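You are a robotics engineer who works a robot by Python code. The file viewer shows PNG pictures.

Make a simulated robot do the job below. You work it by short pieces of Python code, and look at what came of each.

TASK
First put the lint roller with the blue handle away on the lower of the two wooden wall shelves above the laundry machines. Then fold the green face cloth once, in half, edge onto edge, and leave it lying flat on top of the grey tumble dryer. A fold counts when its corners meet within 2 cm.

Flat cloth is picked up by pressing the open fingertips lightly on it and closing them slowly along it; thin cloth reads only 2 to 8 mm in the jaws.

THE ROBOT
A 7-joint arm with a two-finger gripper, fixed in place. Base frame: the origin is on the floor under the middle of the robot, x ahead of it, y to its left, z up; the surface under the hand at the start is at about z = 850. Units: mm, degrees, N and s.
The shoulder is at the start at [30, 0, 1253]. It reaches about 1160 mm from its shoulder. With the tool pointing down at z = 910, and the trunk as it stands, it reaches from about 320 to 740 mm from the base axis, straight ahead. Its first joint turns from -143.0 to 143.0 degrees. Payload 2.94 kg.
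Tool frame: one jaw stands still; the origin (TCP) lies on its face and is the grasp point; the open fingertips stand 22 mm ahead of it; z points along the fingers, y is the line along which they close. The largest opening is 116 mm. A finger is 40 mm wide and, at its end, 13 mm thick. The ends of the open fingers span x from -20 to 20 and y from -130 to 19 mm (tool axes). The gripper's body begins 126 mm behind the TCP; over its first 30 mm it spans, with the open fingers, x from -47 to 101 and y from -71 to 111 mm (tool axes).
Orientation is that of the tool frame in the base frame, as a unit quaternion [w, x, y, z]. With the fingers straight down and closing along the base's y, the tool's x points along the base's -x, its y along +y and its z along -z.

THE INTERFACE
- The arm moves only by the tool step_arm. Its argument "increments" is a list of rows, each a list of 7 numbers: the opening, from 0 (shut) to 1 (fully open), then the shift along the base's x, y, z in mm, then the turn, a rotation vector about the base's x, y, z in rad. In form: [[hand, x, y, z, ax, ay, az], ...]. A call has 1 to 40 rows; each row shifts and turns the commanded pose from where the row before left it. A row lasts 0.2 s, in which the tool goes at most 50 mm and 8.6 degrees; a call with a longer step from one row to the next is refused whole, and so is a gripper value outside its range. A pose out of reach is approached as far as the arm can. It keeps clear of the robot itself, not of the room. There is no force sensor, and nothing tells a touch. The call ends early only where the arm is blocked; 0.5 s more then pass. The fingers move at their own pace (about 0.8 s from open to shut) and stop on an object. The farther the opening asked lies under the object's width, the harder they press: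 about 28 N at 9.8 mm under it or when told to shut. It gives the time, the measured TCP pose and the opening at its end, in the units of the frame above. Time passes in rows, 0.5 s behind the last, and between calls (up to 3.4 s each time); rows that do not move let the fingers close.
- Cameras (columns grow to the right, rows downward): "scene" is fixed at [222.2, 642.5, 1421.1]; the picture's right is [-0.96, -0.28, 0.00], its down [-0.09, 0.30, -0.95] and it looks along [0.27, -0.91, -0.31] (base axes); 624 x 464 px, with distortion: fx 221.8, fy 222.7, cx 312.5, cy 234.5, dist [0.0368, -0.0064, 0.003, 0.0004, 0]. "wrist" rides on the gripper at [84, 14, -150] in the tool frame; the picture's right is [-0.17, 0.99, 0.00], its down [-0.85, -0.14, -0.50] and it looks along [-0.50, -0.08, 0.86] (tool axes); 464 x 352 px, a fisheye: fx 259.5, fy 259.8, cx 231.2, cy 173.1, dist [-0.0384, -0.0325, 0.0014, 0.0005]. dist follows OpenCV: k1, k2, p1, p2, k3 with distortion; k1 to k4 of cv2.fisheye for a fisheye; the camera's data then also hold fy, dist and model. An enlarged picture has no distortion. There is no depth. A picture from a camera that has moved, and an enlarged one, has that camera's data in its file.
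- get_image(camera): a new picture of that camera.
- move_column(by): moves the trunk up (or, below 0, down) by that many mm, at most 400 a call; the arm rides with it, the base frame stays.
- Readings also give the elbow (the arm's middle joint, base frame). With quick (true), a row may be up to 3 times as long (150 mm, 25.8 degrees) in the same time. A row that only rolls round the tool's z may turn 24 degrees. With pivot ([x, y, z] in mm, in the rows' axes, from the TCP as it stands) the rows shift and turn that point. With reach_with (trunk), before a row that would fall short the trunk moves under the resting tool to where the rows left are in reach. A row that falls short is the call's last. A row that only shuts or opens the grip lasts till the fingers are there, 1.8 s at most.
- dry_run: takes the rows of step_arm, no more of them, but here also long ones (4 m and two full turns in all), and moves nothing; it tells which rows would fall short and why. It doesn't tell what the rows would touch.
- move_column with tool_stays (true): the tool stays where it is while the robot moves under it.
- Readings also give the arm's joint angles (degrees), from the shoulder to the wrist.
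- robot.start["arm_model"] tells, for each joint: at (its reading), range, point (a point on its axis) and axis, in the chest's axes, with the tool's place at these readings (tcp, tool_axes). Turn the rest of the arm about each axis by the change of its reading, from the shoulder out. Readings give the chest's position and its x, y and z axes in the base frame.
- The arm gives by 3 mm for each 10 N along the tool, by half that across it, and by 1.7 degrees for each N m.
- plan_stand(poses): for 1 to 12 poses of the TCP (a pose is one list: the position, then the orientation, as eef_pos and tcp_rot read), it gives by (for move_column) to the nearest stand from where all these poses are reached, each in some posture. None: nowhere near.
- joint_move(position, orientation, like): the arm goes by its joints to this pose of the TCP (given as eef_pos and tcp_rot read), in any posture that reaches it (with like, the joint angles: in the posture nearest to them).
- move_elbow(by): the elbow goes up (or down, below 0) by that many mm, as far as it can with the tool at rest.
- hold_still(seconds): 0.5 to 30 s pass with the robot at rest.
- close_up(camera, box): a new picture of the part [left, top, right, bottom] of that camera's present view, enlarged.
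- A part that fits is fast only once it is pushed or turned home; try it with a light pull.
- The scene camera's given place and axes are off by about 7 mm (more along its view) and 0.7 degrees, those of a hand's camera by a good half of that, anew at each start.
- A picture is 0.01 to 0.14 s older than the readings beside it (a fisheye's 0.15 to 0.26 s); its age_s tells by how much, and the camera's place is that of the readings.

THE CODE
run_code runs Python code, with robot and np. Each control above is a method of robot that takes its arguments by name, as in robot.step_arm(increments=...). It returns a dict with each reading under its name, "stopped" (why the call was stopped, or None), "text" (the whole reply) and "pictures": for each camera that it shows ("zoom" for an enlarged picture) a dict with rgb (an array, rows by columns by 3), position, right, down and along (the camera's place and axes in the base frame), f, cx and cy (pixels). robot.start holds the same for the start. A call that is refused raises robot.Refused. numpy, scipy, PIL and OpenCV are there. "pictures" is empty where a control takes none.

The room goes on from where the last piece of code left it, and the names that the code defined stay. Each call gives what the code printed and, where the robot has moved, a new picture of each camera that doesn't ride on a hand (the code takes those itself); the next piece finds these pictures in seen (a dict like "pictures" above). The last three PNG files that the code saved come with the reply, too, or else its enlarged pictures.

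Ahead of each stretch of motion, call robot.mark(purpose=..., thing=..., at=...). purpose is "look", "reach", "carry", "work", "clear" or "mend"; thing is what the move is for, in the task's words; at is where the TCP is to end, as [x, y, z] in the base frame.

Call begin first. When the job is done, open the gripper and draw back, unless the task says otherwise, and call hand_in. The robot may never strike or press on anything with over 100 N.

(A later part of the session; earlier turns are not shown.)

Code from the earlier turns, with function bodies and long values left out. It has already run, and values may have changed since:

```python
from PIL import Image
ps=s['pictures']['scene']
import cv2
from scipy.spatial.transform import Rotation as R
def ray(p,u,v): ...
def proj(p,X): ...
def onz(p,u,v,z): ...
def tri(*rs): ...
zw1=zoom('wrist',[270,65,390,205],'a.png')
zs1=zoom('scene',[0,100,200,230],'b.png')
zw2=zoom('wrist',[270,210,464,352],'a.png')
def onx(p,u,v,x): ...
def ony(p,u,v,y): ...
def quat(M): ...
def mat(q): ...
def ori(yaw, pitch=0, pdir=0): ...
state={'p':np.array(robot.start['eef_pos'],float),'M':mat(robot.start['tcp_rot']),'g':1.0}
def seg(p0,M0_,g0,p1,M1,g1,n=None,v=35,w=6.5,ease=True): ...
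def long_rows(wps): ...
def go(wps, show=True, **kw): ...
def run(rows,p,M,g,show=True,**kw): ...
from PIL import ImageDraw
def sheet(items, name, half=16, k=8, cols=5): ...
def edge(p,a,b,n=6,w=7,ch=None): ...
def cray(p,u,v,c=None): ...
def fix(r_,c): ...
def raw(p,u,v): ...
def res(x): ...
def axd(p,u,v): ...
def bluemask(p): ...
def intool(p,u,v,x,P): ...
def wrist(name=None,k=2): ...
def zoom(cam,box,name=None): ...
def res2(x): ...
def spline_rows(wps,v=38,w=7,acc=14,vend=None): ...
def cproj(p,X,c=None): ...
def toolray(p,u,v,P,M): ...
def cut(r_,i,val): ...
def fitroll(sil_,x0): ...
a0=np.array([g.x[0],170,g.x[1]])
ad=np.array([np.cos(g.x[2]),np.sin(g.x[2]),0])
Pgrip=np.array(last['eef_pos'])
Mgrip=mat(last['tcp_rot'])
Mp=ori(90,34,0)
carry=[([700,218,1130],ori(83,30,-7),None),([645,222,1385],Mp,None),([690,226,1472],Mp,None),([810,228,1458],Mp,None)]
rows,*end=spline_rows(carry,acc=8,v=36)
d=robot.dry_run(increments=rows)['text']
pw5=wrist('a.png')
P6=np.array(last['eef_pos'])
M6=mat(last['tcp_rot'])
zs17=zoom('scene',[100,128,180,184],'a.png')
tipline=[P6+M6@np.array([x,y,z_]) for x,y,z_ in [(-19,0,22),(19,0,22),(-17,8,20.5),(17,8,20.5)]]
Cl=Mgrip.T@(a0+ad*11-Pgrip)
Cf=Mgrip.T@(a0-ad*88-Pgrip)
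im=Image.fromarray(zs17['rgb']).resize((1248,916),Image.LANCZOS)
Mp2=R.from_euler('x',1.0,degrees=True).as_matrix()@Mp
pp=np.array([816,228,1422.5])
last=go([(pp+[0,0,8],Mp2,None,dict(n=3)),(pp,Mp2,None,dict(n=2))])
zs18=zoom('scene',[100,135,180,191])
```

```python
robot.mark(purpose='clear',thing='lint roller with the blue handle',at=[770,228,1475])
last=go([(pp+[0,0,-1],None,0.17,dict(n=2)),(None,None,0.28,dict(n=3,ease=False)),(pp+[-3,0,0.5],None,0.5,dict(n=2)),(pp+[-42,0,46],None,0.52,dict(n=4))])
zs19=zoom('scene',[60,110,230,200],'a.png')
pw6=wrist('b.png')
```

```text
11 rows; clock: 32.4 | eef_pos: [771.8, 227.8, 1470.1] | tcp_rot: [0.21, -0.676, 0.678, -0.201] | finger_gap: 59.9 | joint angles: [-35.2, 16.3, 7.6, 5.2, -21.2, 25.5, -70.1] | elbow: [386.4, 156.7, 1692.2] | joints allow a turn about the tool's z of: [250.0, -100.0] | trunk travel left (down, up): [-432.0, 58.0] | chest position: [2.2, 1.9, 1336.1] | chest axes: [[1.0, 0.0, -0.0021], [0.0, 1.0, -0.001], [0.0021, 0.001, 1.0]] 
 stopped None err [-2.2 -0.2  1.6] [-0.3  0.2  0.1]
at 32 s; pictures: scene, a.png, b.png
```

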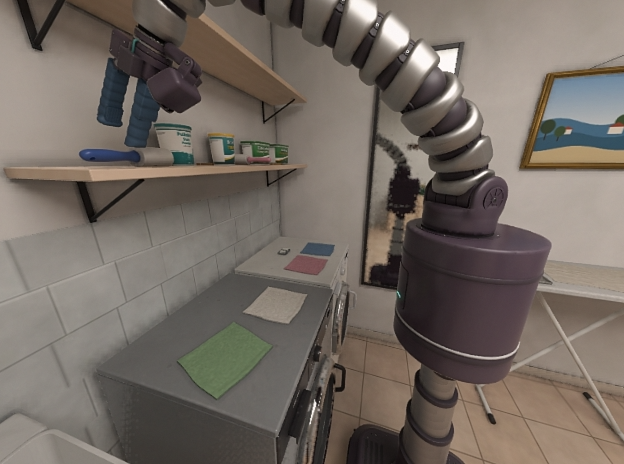

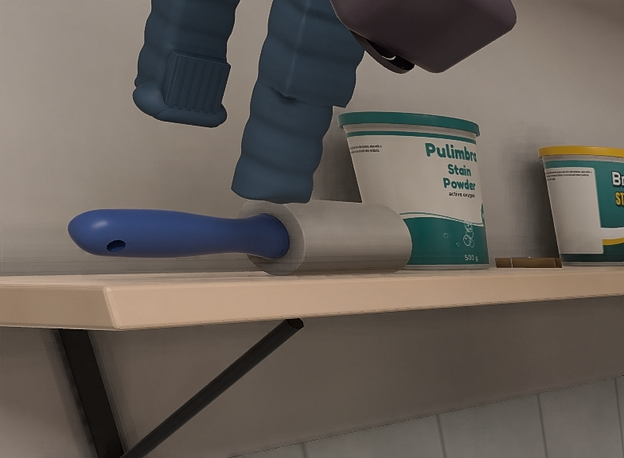

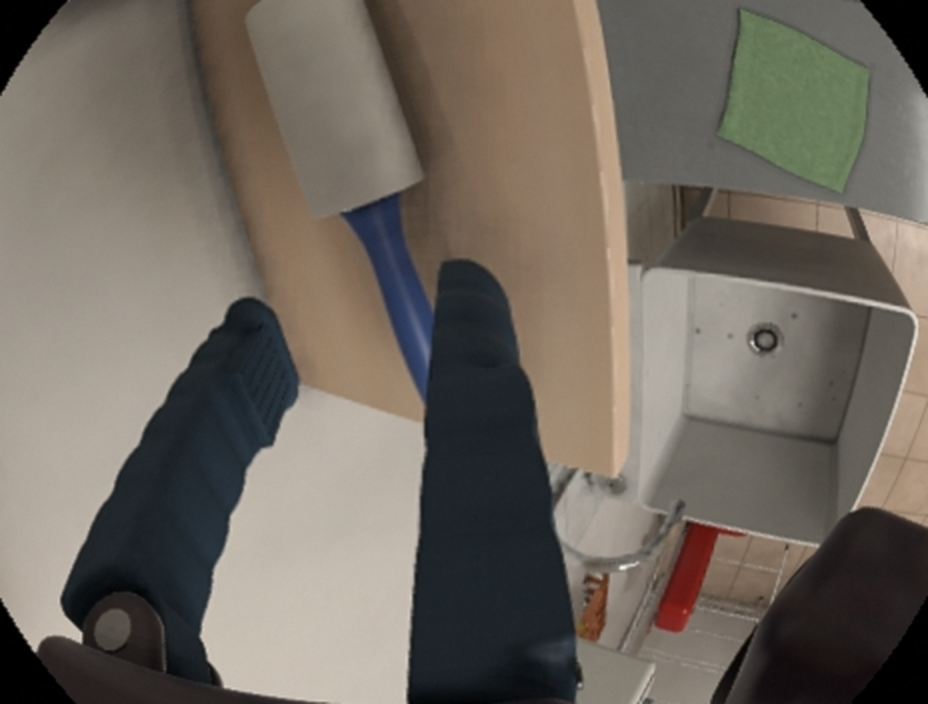

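```python
P7=np.array(last['eef_pos']);M7=mat(last['tcp_rot'])
zs20=zoom('scene',[60,110,230,200])
print('diff',np.abs(zs20['rgb'].astype(int)-zs19['rgb']).mean(), np.abs(cv2.GaussianBlur(zs20['rgb'],(0,0),2).astype(int)-cv2.GaussianBlur(zs19['rgb'],(0,0),2)).max())
zs21=zoom('scene',[88,95,168,155])
Image.fromarray(np.clip(zs21['rgb']*1.6,0,255).astype(np.uint8)).resize((1248,916),Image.LANCZOS).save('a.png')
zw21=zoom('wrist',[90,130,180,240])
Image.fromarray(np.clip(zw21['rgb']*2.0,0,255).astype(np.uint8)).resize((928,928),Image.LANCZOS).save('b.png')
def ortho(p,x0,x1,y0,y1,z,k=3):
    # picture: up = +x, left = +y
    xs=np.arange(x1,x0,-1/k);ys=np.arange(y1,y0,-1/k)
    XX,YY=np.meshgrid(xs,ys,indexing='ij');uv=cproj(p,np.stack([XX.ravel(),YY.ravel(),np.full(XX.size,z)],1)).astype(np.float32)
    im=Image.fromarray(cv2.remap(p['rgb'],uv[:,0].reshape(XX.shape),uv[:,1].reshape(XX.shape),cv2.INTER_CUBIC));d=ImageDraw.Draw(im)
    for x in range(int(np.ceil(x0/50))*50,int(x1),50):
        for y in range(int(np.ceil(y0/50))*50,int(y1),50):
            u,v=(y1-y)*k,(x1-x)*k;d.line((u-4,v,u+4,v),fill=(255,0,0));d.line((u,v-4,u,v+4),fill=(255,0,0));d.text((u+3,v+2),f'{x},{y}',fill=(255,255,0))
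    return im
ortho(zw1,470,800,30,360,859).save('c.png')
```

```text
diff 0.8002078434665771 2
at 32 s; pictures: a.png, b.png, c.png
```

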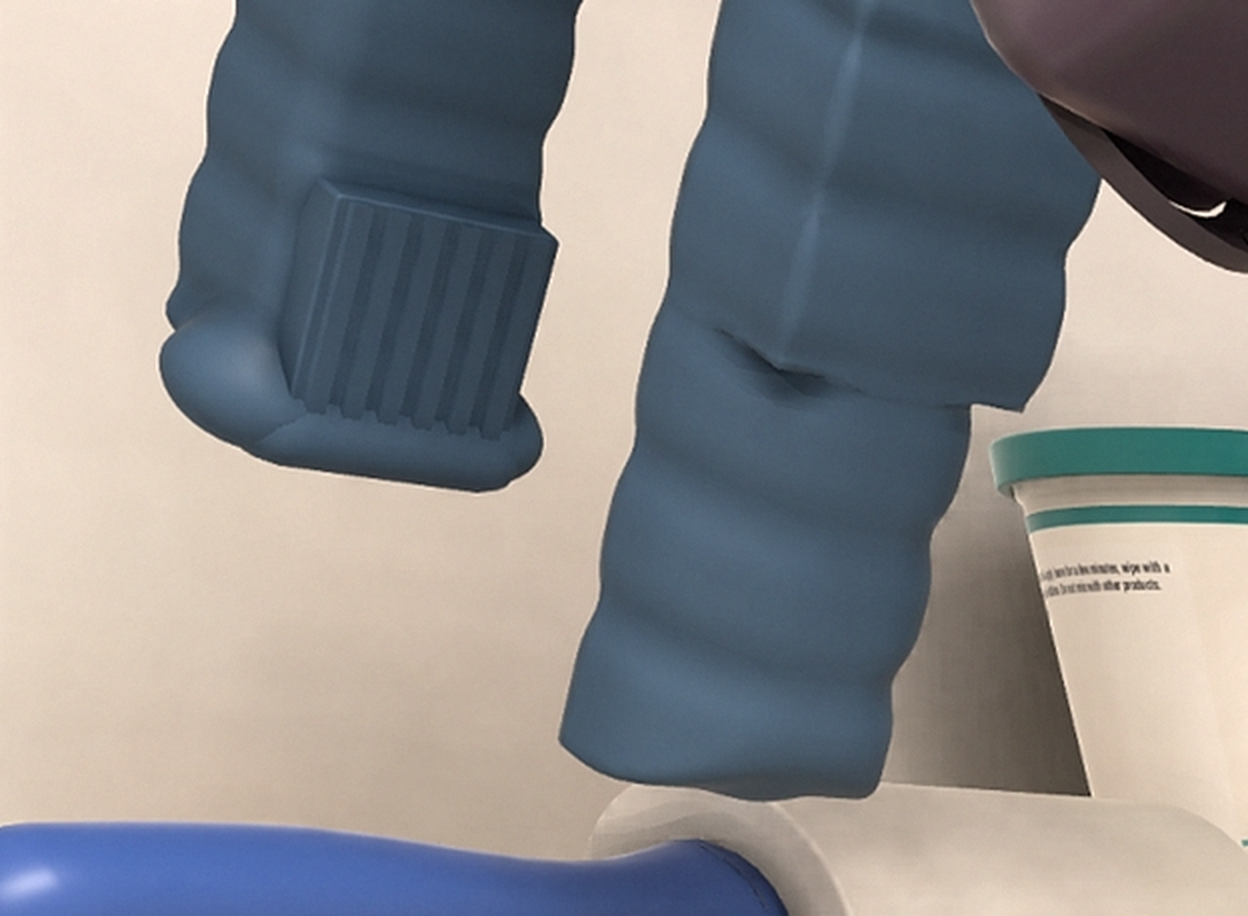

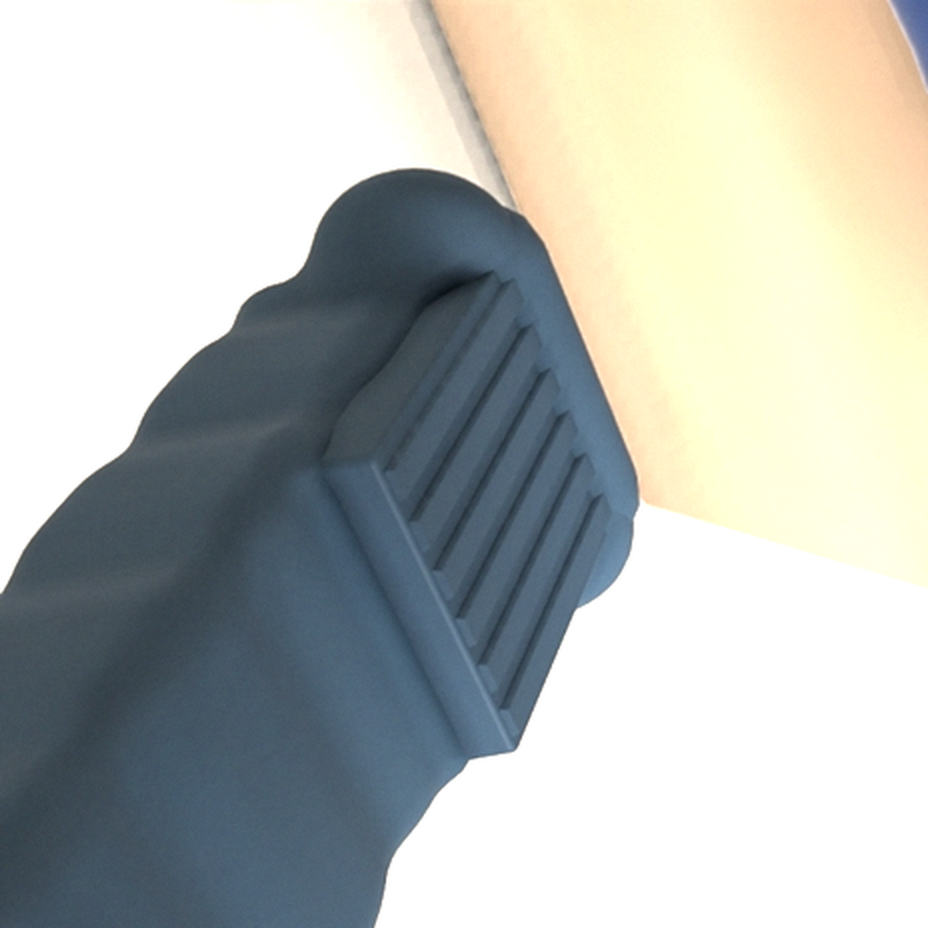

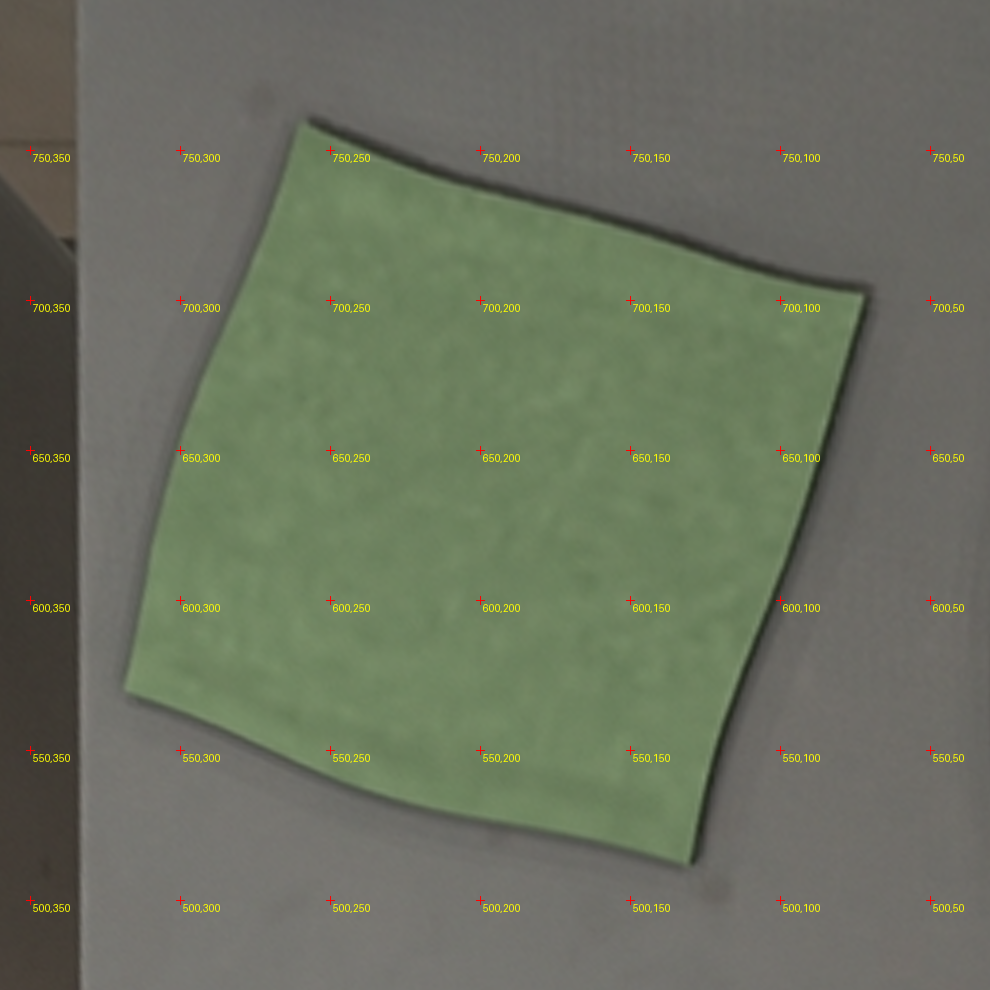

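```python
def T(p,u,v,k=2): return toolray(p,u/k,v/k,P7,M7)
for nm,a,b in [('base+x',(558,243),(376,461)),('base-x',(340,197),(515,749)),('tip+x',(507,437),(495,273)),('tip-x',(297,400),(612,500)),('lip-x',(255,447),(634,515)),('nub-x',(205,365),(580,555))]:
    print(nm,tri(T(zs21,*a),T(zw21,*b)))
print('lip bottom',cut(T(zs21,290,468),0,-13),cut(T(zs21,385,480),0,0),cut(T(zs21,485,491),0,13))
print('fixed',cut(T(zs21,560,740),0,-19),cut(T(zs21,560,740),1,0),cut(T(zs21,620,778),0,-17),cut(T(zs21,750,800),0,0),cut(T(zs21,865,797),0,17))
print(T(zs21,385,480)[1].round(2).tolist())
u=np.array([512.1+570.3-760.2-701.5,130.4+318.7-260.3-71.3,0])/2;print(u,np.degrees(np.arctan2(-u[1],-u[0])))
```

```text
base+x (array([ 16.5, -58. , -30.9]), [0.9, 0.9])
base-x (array([-12.5, -58.7, -30.6]), [1.2, 1.2])
tip+x (array([ 16.2, -60.1,   0.9]), [0.4, 0.4])
tip-x (array([-11. , -60.5,   2. ]), [2.3, 2.3])
lip-x (array([-16.2, -61.2,   9. ]), [0.8, 0.8])
nub-x (array([-17.9, -67. ,   2.7]), [3.1, 3.1])
lip bottom [-13.  -59.7  10.1] [  0.  -59.9  10. ] [ 13.  -58.5   8.9]
fixed [-19.    3.6  14.6] [-16.1   0.   16.6] [-17.   12.6  14.8] [ 0.  15.5 15.3] [17.  16.1 13.2]
[0.56, -0.74, 0.37]
[-189.6   58.8    0. ] -17.21199701947617
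at 32 s; pictures: none, as the robot has not moved
```

```python
A=np.array([512.1,130.4]);B=np.array([570.3,318.7]);C=np.array([760.2,260.3]);D=np.array([701.5,71.3])
uh=np.array([u[0],u[1],0]);uh/=np.linalg.norm(uh)   # fold direction (toward the robot)
HD=np.degrees(np.arctan2(-uh[1],-uh[0]))
def oc(lean,hd=None):
    hd=HD if hd is None else hd
    return ori(hd-90,lean,hd)
E0=np.r_[(C+D)/2,0];E1=np.r_[(A+B)/2,0];print(E0,E1,HD)
poses=[list(E0-uh*4+[0,0,872])+quat(oc(4)),list(E0+uh*30+[0,0,872])+quat(oc(25)),list(E0+uh*95+[0,0,965])+quat(oc(25)),list(E1+[0,0,880])+quat(oc(35)),list(E1+uh*50+[0,0,880])+quat(oc(45))]
for p_ in poses: print(robot.plan_stand(poses=[p_])['text'])
print('all',robot.plan_stand(poses=poses)['text'])
way=[([680,228,1490],ori(65,30,0),0.52),([570,225,1410],ori(5,20,15),0.5),([548,218,1290],ori(-53,10,37),0.47)]
rows,*end=spline_rows(way,v=40,w=8.2,acc=20)
print(len(rows),robot.dry_run(increments=rows)['text'])
print(robot.dry_run(increments=long_rows([(w_[0],w_[1]) for w_ in way]+[([640,190,1000],oc(8))]+[(p_[:3],mat(p_[3:])) for p_ in poses]))['text'])
```

```text
[730.9 165.8   0. ] [541.2 224.6   0. ] -17.21199701947617
by: -100.0
by: 0.0
by: 0.0
by: 0.0
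by: 0.0
all by: -100.0
20 every row is in reach
would fall short: row 8, 9 (row 8: joint 3, 7 at its end (1 is at the shoulder); short by 120.0 mm and 10.0 degrees; another posture of the arm reaches the last pose; with reach_with the robot looks for a place from which the rows are in reach)
at 32 s; pictures: scene
```

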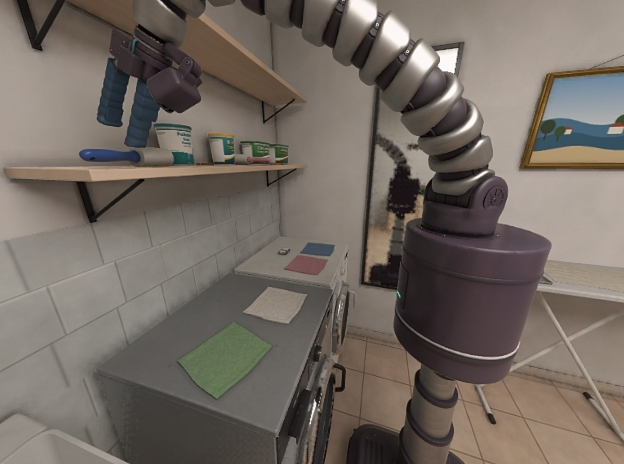

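```python
uh=np.r_[(A+D-B-C)/2,0];Lc=np.linalg.norm(uh);uh/=Lc
HD=np.degrees(np.arctan2(-uh[1],-uh[0]))
E0=np.r_[(B+C)/2,0];E1=np.r_[(A+D)/2,0];print(E0,E1,HD,Lc,uh.round(3).tolist())
poses=[list(E0-uh*8+[0,0,872])+quat(oc(3)),list(E0+uh*30+[0,0,872])+quat(oc(25)),list(E0+uh*95+[0,0,965])+quat(oc(30)),list(E1+[0,0,880])+quat(oc(45)),list(E1+uh*50+[0,0,900])+quat(oc(50))]
for p_ in poses: print(robot.plan_stand(poses=[p_])['text'])
print('all',robot.plan_stand(poses=poses)['text'])
way=[([685,235,1490],ori(70,29,2),0.52),([605,262,1400],ori(25,16,15),0.5),([612,290,1180],oc(4),0.47)]
rows,*end=spline_rows(way,v=42,w=8.2,acc=20)
print(len(rows),robot.dry_run(increments=rows)['text'])
print(robot.dry_run(increments=long_rows([(w_[0],w_[1]) for w_ in way]+[([660,295,950],oc(3))]+[(p_[:3],mat(p_[3:])) for p_ in poses]))['text'])
```

```text
[665.2 289.5   0. ] [606.8 100.8   0. ] 72.78529245134578 197.49740504624359 [-0.296, -0.955, 0.0]
by: 0.0
by: 0.0
by: 0.0
by: 0.0
by: 0.0
all by: 0.0
16 every row is in reach
every row is in reach
at 32 s; pictures: scene
```

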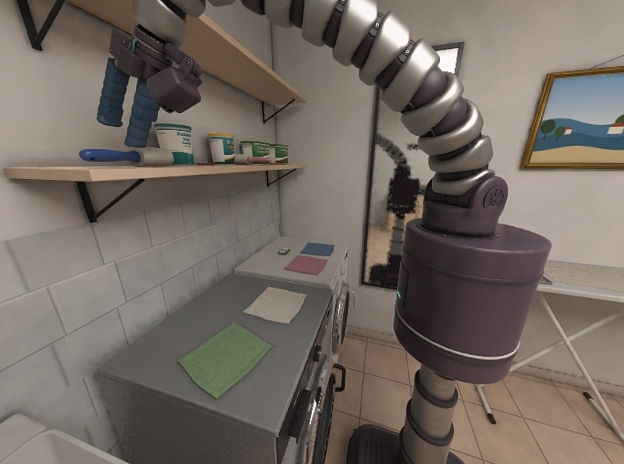

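```python
robot.mark(purpose='reach',thing='green face cloth',at=[667,298,874])
way=[([685,235,1490],ori(70,29,2),0.52),([605,262,1400],ori(25,16,15),0.5),([615,290,1200],oc(4),0.45)]
rows,*end=spline_rows(way,v=42,w=8.0,acc=20)
last=run(rows,*end)
P8=np.array(last['eef_pos']);M8=mat(last['tcp_rot'])
c=cproj(ps,[P8+M8@np.array([0,-25,-5])])[0];print(c)
zs22=zoom('scene',[int(c[0]-32),int(c[1]-24),int(c[0]+32),int(c[1]+24)])
Image.fromarray(np.clip(zs22['rgb']*1.6,0,255).astype(np.uint8)).resize((1248,916),Image.LANCZOS).save('a.png')
pw8=wrist('b.png')
zw22=zoom('wrist',[100,110,270,240])
Image.fromarray(np.clip(zw22['rgb']*1.5,0,255).astype(np.uint8)).resize((928,928),Image.LANCZOS).save('c.png')
```

```text
16 rows; clock: 36.1 | eef_pos: [614.5, 290.4, 1202.3] | tcp_rot: [0.003, 0.149, 0.988, 0.034] | finger_gap: 52.2 | joint angles: [-41.8, 18.6, 12.4, 11.2, -10.9, 24.8, 40.4] | elbow: [416.5, 185.4, 1599.6] | joints allow a turn about the tool's z of: [140.0, -210.0] | trunk travel left (down, up): [-432.0, 58.0] | chest position: [2.6, 2.6, 1337.0] | chest axes: [[1.0, 0.0, -0.002], [0.0, 1.0, -0.0012], [0.002, 0.0012, 1.0]] 
 stopped None err [-0.5  0.4  2.3] [-0.   0.3  0.1]
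[200.2 259.6]
at 36 s; pictures: scene, a.png, b.png, c.png
```

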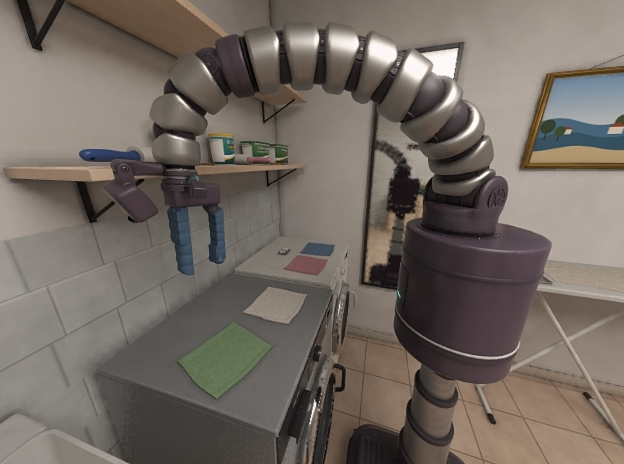

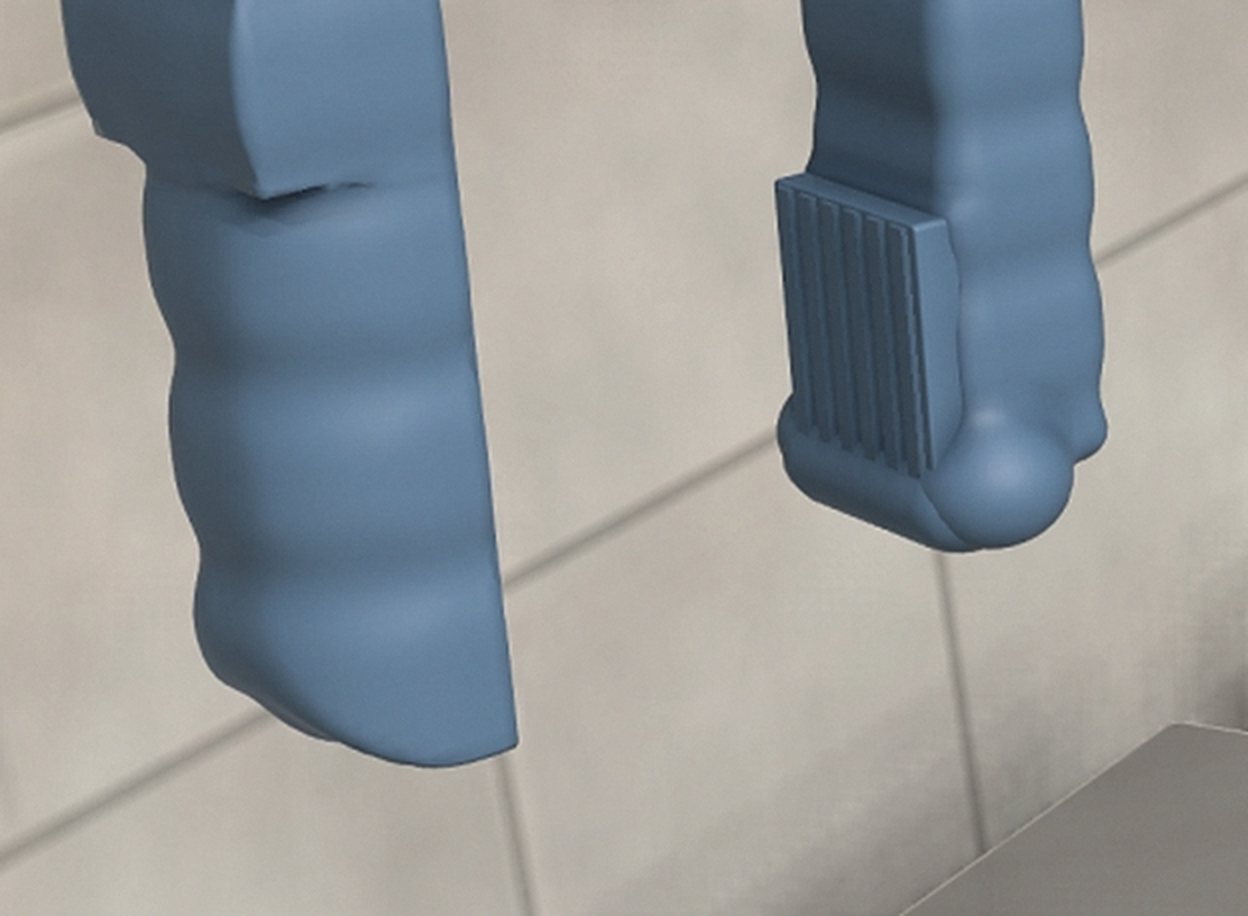

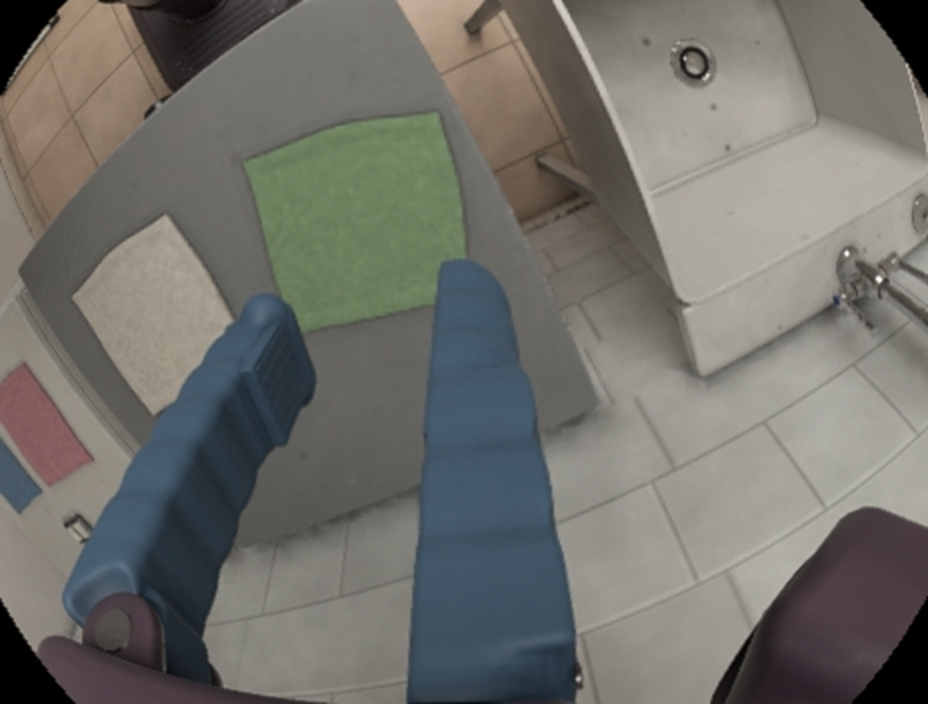

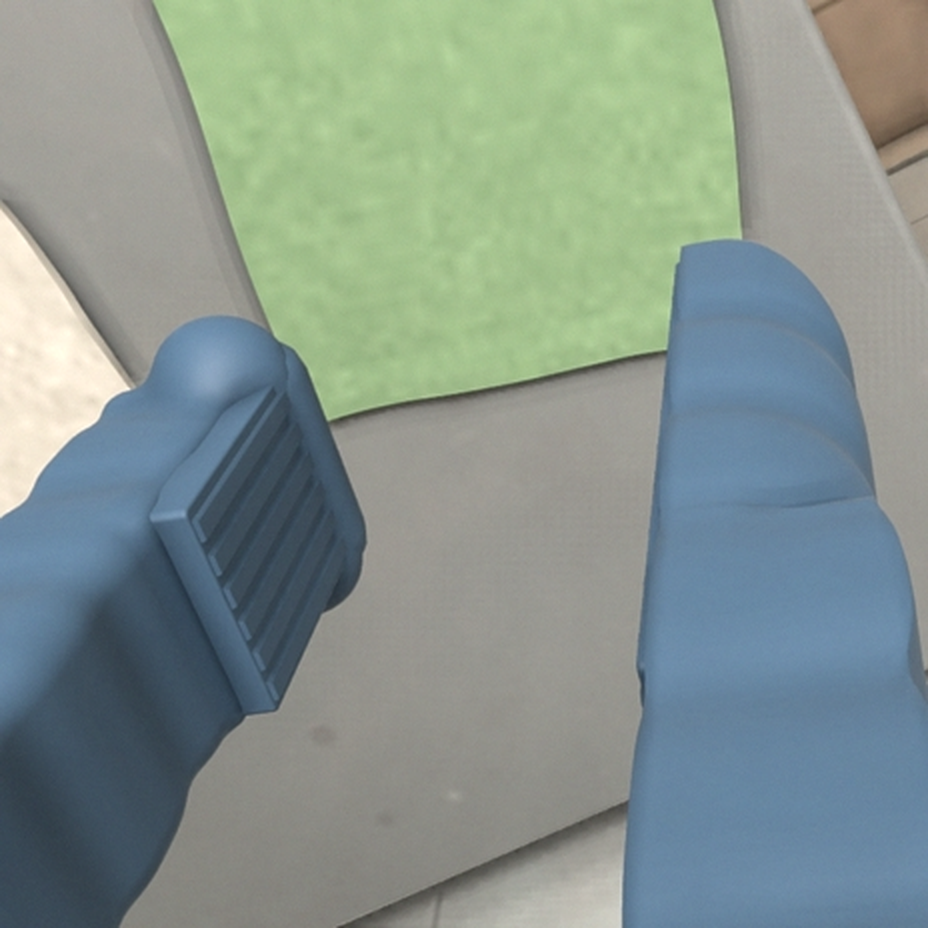

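```python
def T(p,u,v,k=2): return toolray(p,u/k,v/k,P8,M8)
for nm,a,b in [('fixed corner',(517,745),(682,248)),('nub',(1001,480),(220,380)),('base+x',(912,228),(188,513)),('base-x',(778,181),(279,709)),('tip+x',(930,470),(275,388))]:
    print(nm,tri(T(zs22,*a),T(zw22,*b)))
print('view',T(zs22,700,600)[1].round(2).tolist(),zs22['f'])
for nm,uv,x in [('corner',(517,745),19),('fix bottom',(440,767),19),('f2',(380,757),18),('f3',(340,742),17),('f4',(230,688),-17),('f face',(445,60),19),('lip bottom',(965,551),14),('lip mid',(885,530),0),('lip far',(815,503),-14),('nub bottom',(1005,547),15),('nub out',(1073,480),15),('nub in',(925,490),15),('knob',(1090,455),10)]:
    print(nm,cut(T(zs22,*uv),0,x))
```

```text
fixed corner (array([19.2,  0.7, 16.3]), [0.4, 0.4])
nub (array([ 16. , -64.2,   4.6]), [0.1, 0.1])
base+x (array([ 16.2, -54.8, -31.4]), [0.1, 0.1])
base-x (array([-12.7, -55. , -31.6]), [0.3, 0.3])
tip+x (array([ 15.2, -55.3,   0.6]), [0.0, 0.0])
view [-0.81, -0.45, 0.37] 2137.1
corner [19.   1.  16.3]
fix bottom [19.   9.8 15.7]
f2 [18.  15.7 12.6]
f3 [17.  19.2  9.8]
f4 [-17.   14.8  14.3]
f face [ 19.    0.5 -65.4]
lip bottom [ 14.  -59.9  13.3]
lip mid [ -0.  -57.9  13.3]
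lip far [-14.  -57.1  12.9]
nub bottom [ 15.  -64.8  14.1]
nub out [ 15.  -75.2   8.1]
nub in [ 15.  -54.5   3.1]
knob [ 10.  -81.3   7.7]
at 36 s; pictures: none, as the robot has not moved
```

```python
Em=np.array([663.5,293.5,0])
p_pre=Em-uh*4+[0,0,905]
robot.mark(purpose='reach',thing='green face cloth',at=list(Em-uh*4+[0,0,874]))
last=robot.move_column(by=-100);print(last['text'].replace('\n',' | '))
state['p']=np.array(last['eef_pos']);state['M']=mat(last['tcp_rot'])
d=robot.dry_run(increments=long_rows([(p_pre,oc(3))]+[(p_[:3],mat(p_[3:])) for p_ in poses]))['text'];print(d)
rows,*end=spline_rows([(p_pre+[-8,-2,60],oc(3),0.45),(p_pre,oc(3),0.45)],v=42,acc=16,vend=9)
last=run(rows,*end)
pw9=wrist('a.png')
zs23=zoom('scene',[160,310,290,410],'b.png')
ortho(pw9,540,780,180,340,859,k=4).save('c.png')
```

```text
clock: 37.9 | eef_pos: [615.2, 290.0, 1101.6] | tcp_rot: [0.003, 0.149, 0.988, 0.034] | finger_gap: 52.2 | joint angles: [-43.9, 18.7, 13.9, 10.9, -12.3, 25.1, 40.1] | elbow: [413.4, 184.0, 1495.0] | trunk travel left (down, up): [-332.0, 158.0] | chest position: [2.2, 0.7, 1238.2] | chest axes: [[1.0, 0.0, -0.002], [0.0, 1.0, -0.0012], [0.002, 0.0012, 1.0]]
every row is in reach
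8 rows; clock: 40.0 | eef_pos: [663.9, 297.9, 904.9] | tcp_rot: [0.006, 0.148, 0.989, 0.025] | finger_gap: 52.2 | joint angles: [-43.9, 29.1, 13.7, 5.1, 1.0, 23.4, 33.2] | elbow: [460.5, 221.7, 1313.9] | joints allow a turn about the tool's z of: [140.0, -220.0] | trunk travel left (down, up): [-332.0, 158.0] | chest position: [3.1, 1.8, 1237.1] | chest axes: [[1.0, 0.0001, -0.0023], [-0.0001, 1.0, -0.0014], [0.0023, 0.0014, 1.0]] 
 stopped None err [-0.8  0.6 -0.1] [-0.1 -0.2  0.2]
at 40 s; pictures: scene, a.png, b.png, c.png
```

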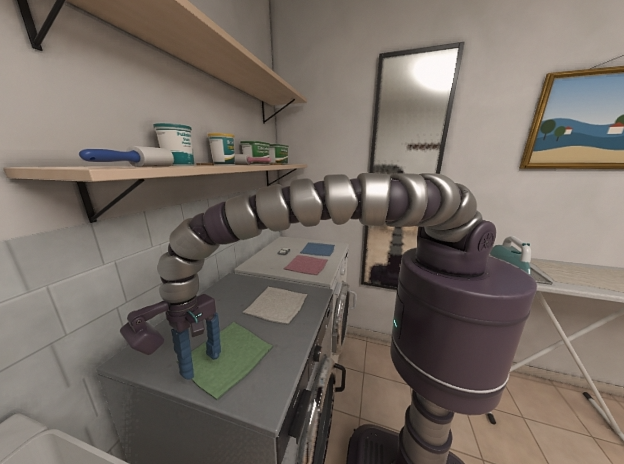

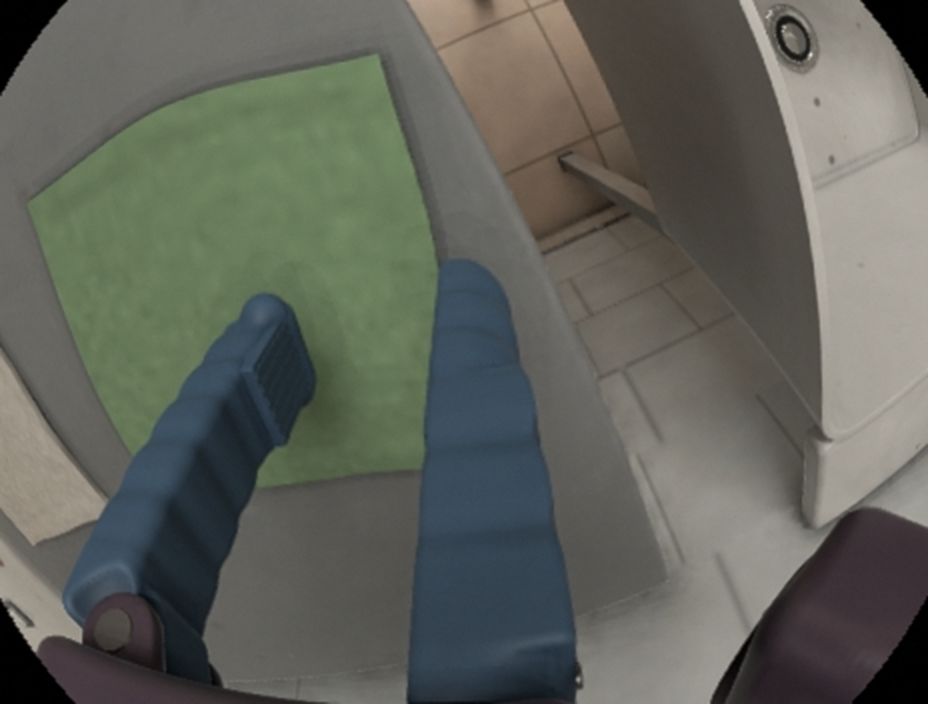

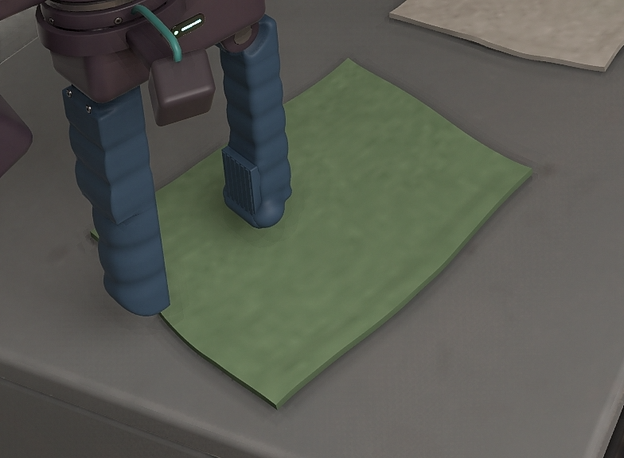

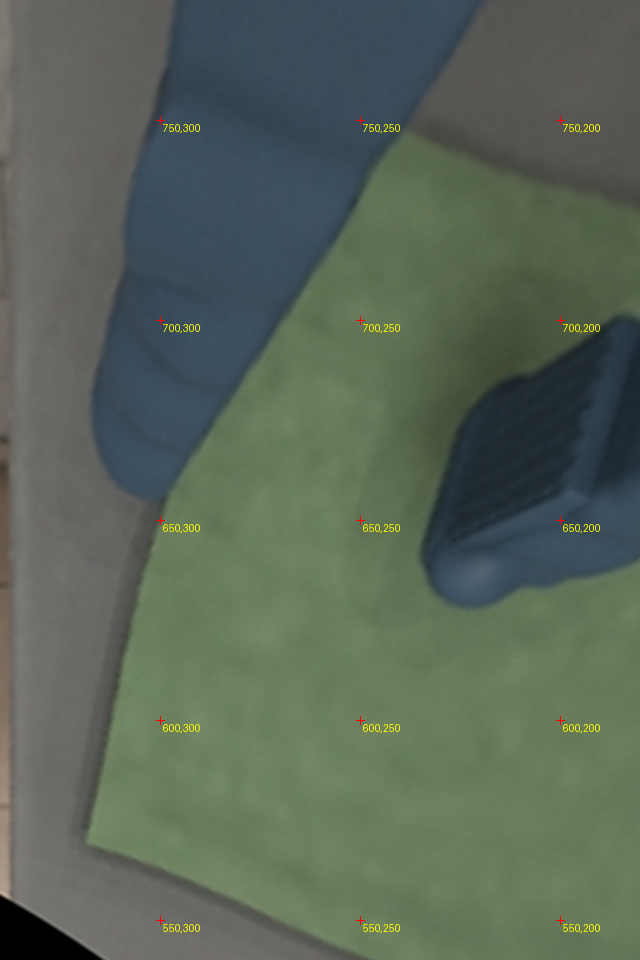

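```python
print('B',tri(cray(pw9,378/2,54/2),cray(zs23,277,403),cray(pw8,438/2,112/2)),'A',tri(cray(pw9,27/2,203/2),cray(zs23,532,171),cray(pw8,244/2,162/2)))
def rep(r):
    M=state['M'];e=np.degrees(R.from_matrix(mat(r['tcp_rot'])@M.T).as_rotvec())
    print('cmd',state['p'],'pos',r['eef_pos'],'err',np.array(r['eef_pos'])-state['p'],'rot tool',np.round(M.T@e,2).tolist(),'gap',r['finger_gap'],r['stopped'])
rep(last)
p_t=E0-uh*11+[0,0,873.5]
robot.mark(purpose='reach',thing='green face cloth',at=list(p_t))
last=go([(p_t+[0,0,7],None,None,dict(n=2)),(p_t,None,None,dict(n=2))],show=False);rep(last)
zs24=zoom('scene',[175,345,245,400]);Image.fromarray(np.clip(zs24['rgb']*1.4,0,255).astype(np.uint8)).resize((1248,916),Image.LANCZOS).save('a.png')
zw24=zoom('wrist',[90,90,280,240]);Image.fromarray(np.clip(zw24['rgb']*1.4,0,255).astype(np.uint8)).resize((928,928),Image.LANCZOS).save('b.png')
```

```text
B (array([570.3, 318.7, 859. ]), [0.3, 0.1, 0.3]) A (array([512.7, 130. , 854.6]), [0.9, 0.3, 0.7])
cmd [664.7 297.3 905. ] pos [663.9, 297.9, 904.9] err [-0.8  0.6 -0.1] rot tool [0.07, -0.25, -0.2] gap 52.2 None
cmd [668.5 300.  873.5] pos [666.9, 299.0, 874.5] err [-1.6 -1.   1. ] rot tool [0.16, -0.38, -0.2] gap 52.2 None
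at 41 s; pictures: scene, a.png, b.png
```

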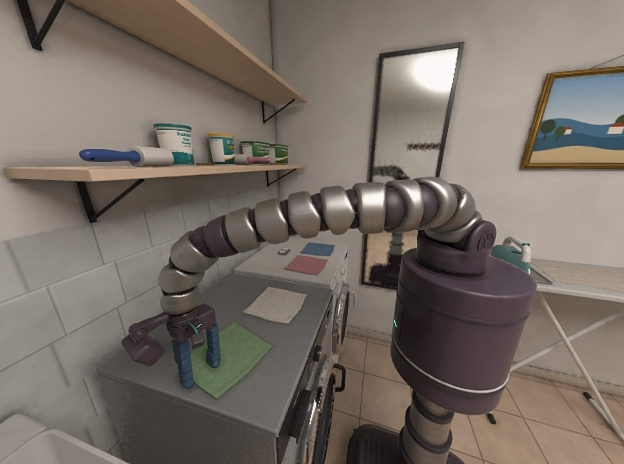

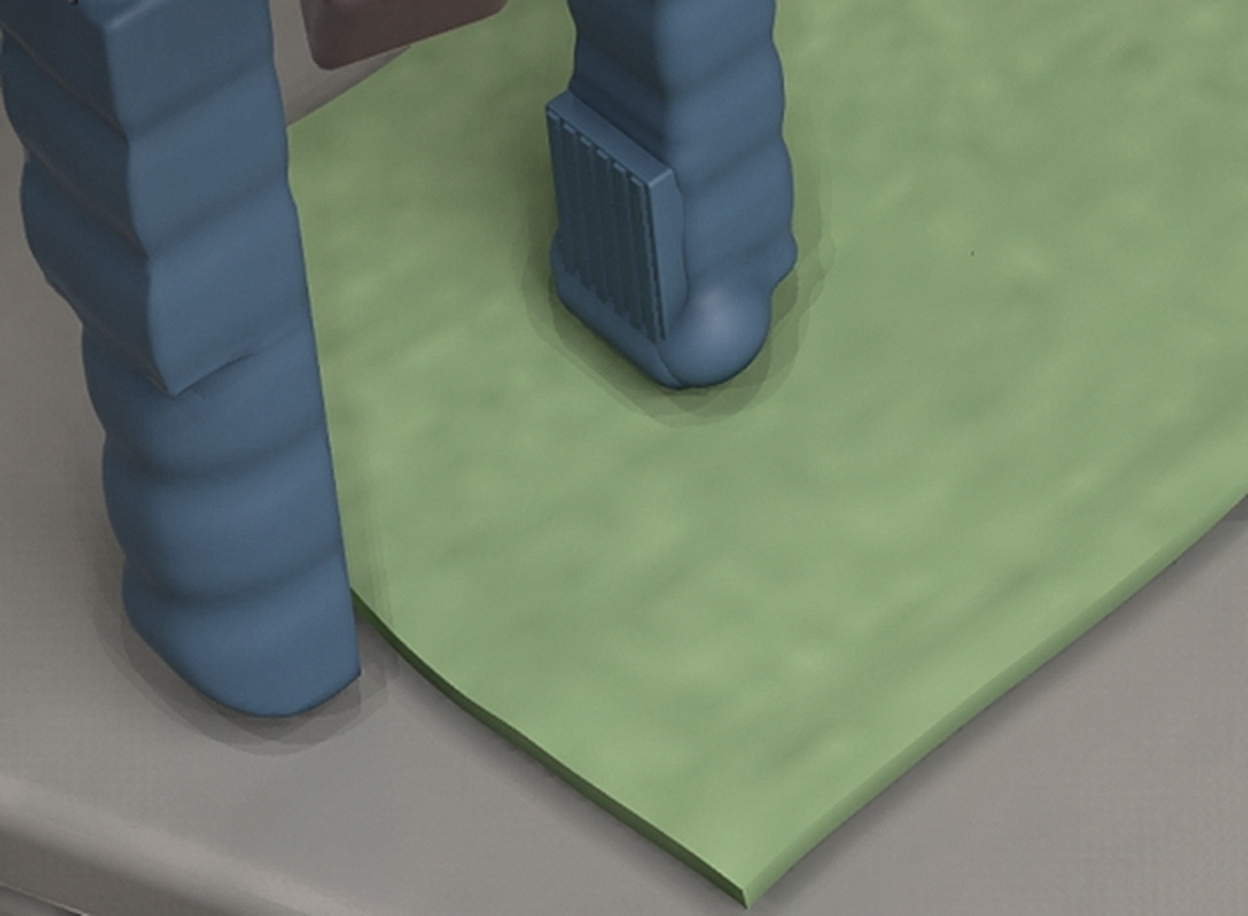

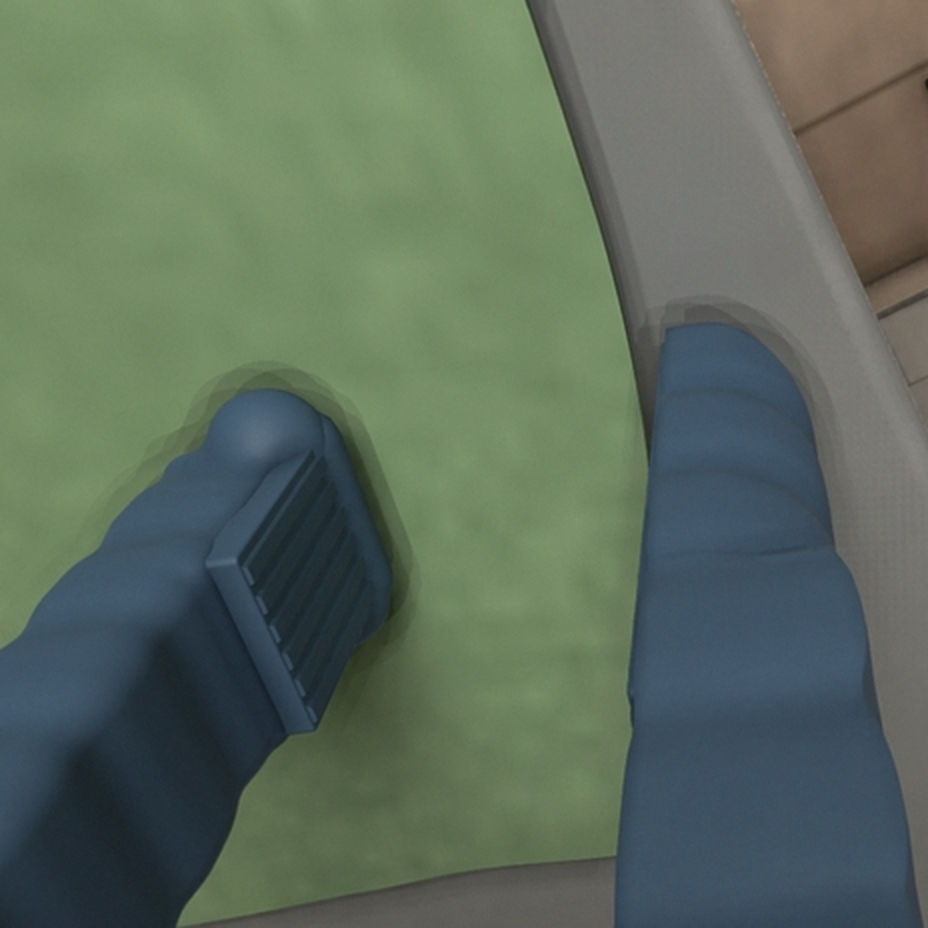

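```python
last=go([(p_t+[0,0,-4],None,None,dict(n=2))],show=False);rep(last)
def look():
    a=zoom('scene',[175,340,255,400]);Image.fromarray(np.clip(a['rgb']*1.4,0,255).astype(np.uint8)).resize((1248,916),Image.LANCZOS).save('a.png')
    b=zoom('wrist',[90,90,280,240]);Image.fromarray(np.clip(b['rgb']*1.4,0,255).astype(np.uint8)).resize((928,928),Image.LANCZOS).save('b.png')
    return a,b
zs25,zw25=look()
```

```text
cmd [668.5 300.  869.5] pos [667.5, 299.5, 873.1] err [-1.  -0.5  3.6] rot tool [0.63, -0.33, -0.09] gap 52.0 None
at 42 s; pictures: scene, a.png, b.png
```

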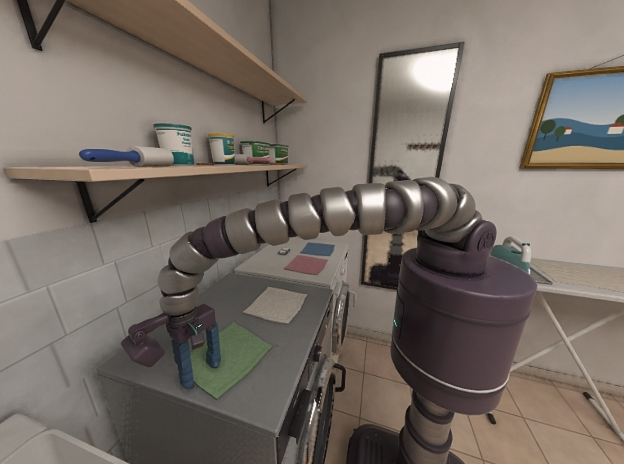

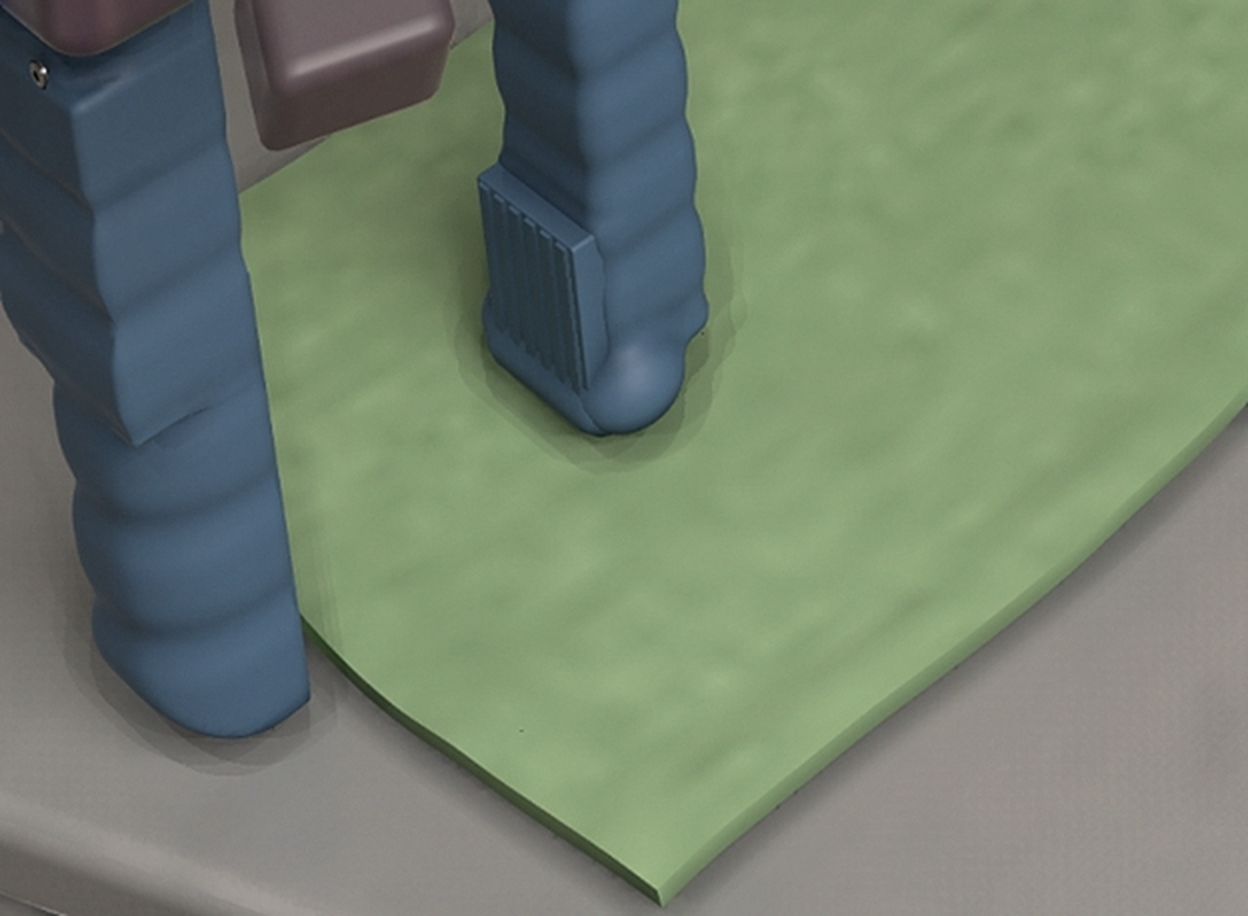

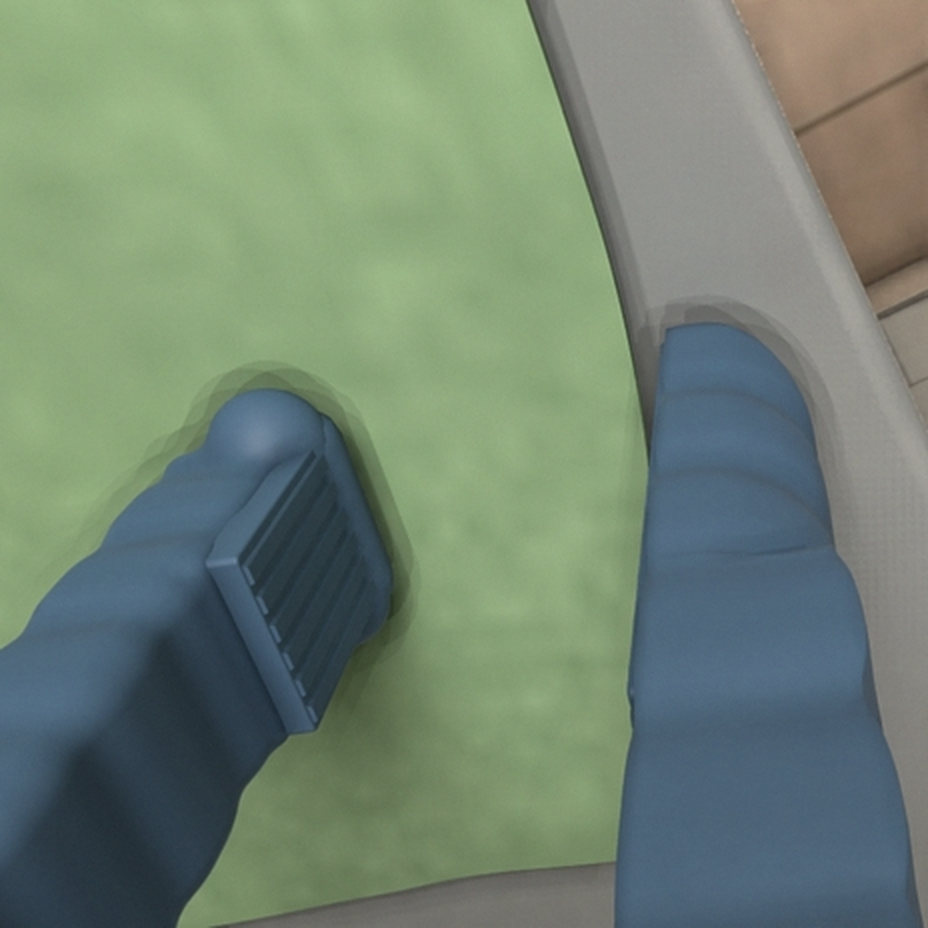

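```python
from scipy.optimize import brentq
def mov(g): return np.array([0,-9-g,-124+np.sqrt(129.2**2-(44-g)**2)])
Fc=np.array([0,2,17.])
def lowdiff(g,ph):
    M=oc(ph);return (M@mov(g))[2]-8-(M@Fc)[2]
d0=lowdiff(52.2,3)
def phi(g): return brentq(lambda ph:lowdiff(g,ph)-d0,-10,60)
anchor=state['p']+oc(3)@mov(52.2)+[0,0,0.7]
def pinch_pose(g,ph=None):
    ph=phi(g) if ph is None else ph
    M=oc(ph);return anchor-M@mov(g),M,g/116.
for g_ in (52.2,45,35,26,18,12,8): print(g_,round(phi(g_),1),pinch_pose(g_)[0])
robot.mark(purpose='work',thing='green face cloth',at=list(pinch_pose(10)[0]))
last=go([pinch_pose(g_)+(dict(n=1),) for g_ in np.linspace(52.2,27,8)[1:]],show=False);rep(last)
zs26,zw26=look()
```

```text
52.2 3.0 [668.5 300.  870.2]
45 3.1 [666.4 293.1 870.2]
35 4.2 [663.4 283.5 870.1]
26 6.6 [660.7 274.7 870. ]
18 10.8 [658.2 266.7 869.6]
12 16.3 [656.4 260.8 869.1]
8 21.6 [655.2 256.9 868.4]
cmd [661.  275.6 870. ] pos [658.0, 276.6, 872.2] err [-3.   1.   2.2] rot tool [0.07, -0.01, 0.29] gap 26.5 None
at 43 s; pictures: scene, a.png, b.png
```

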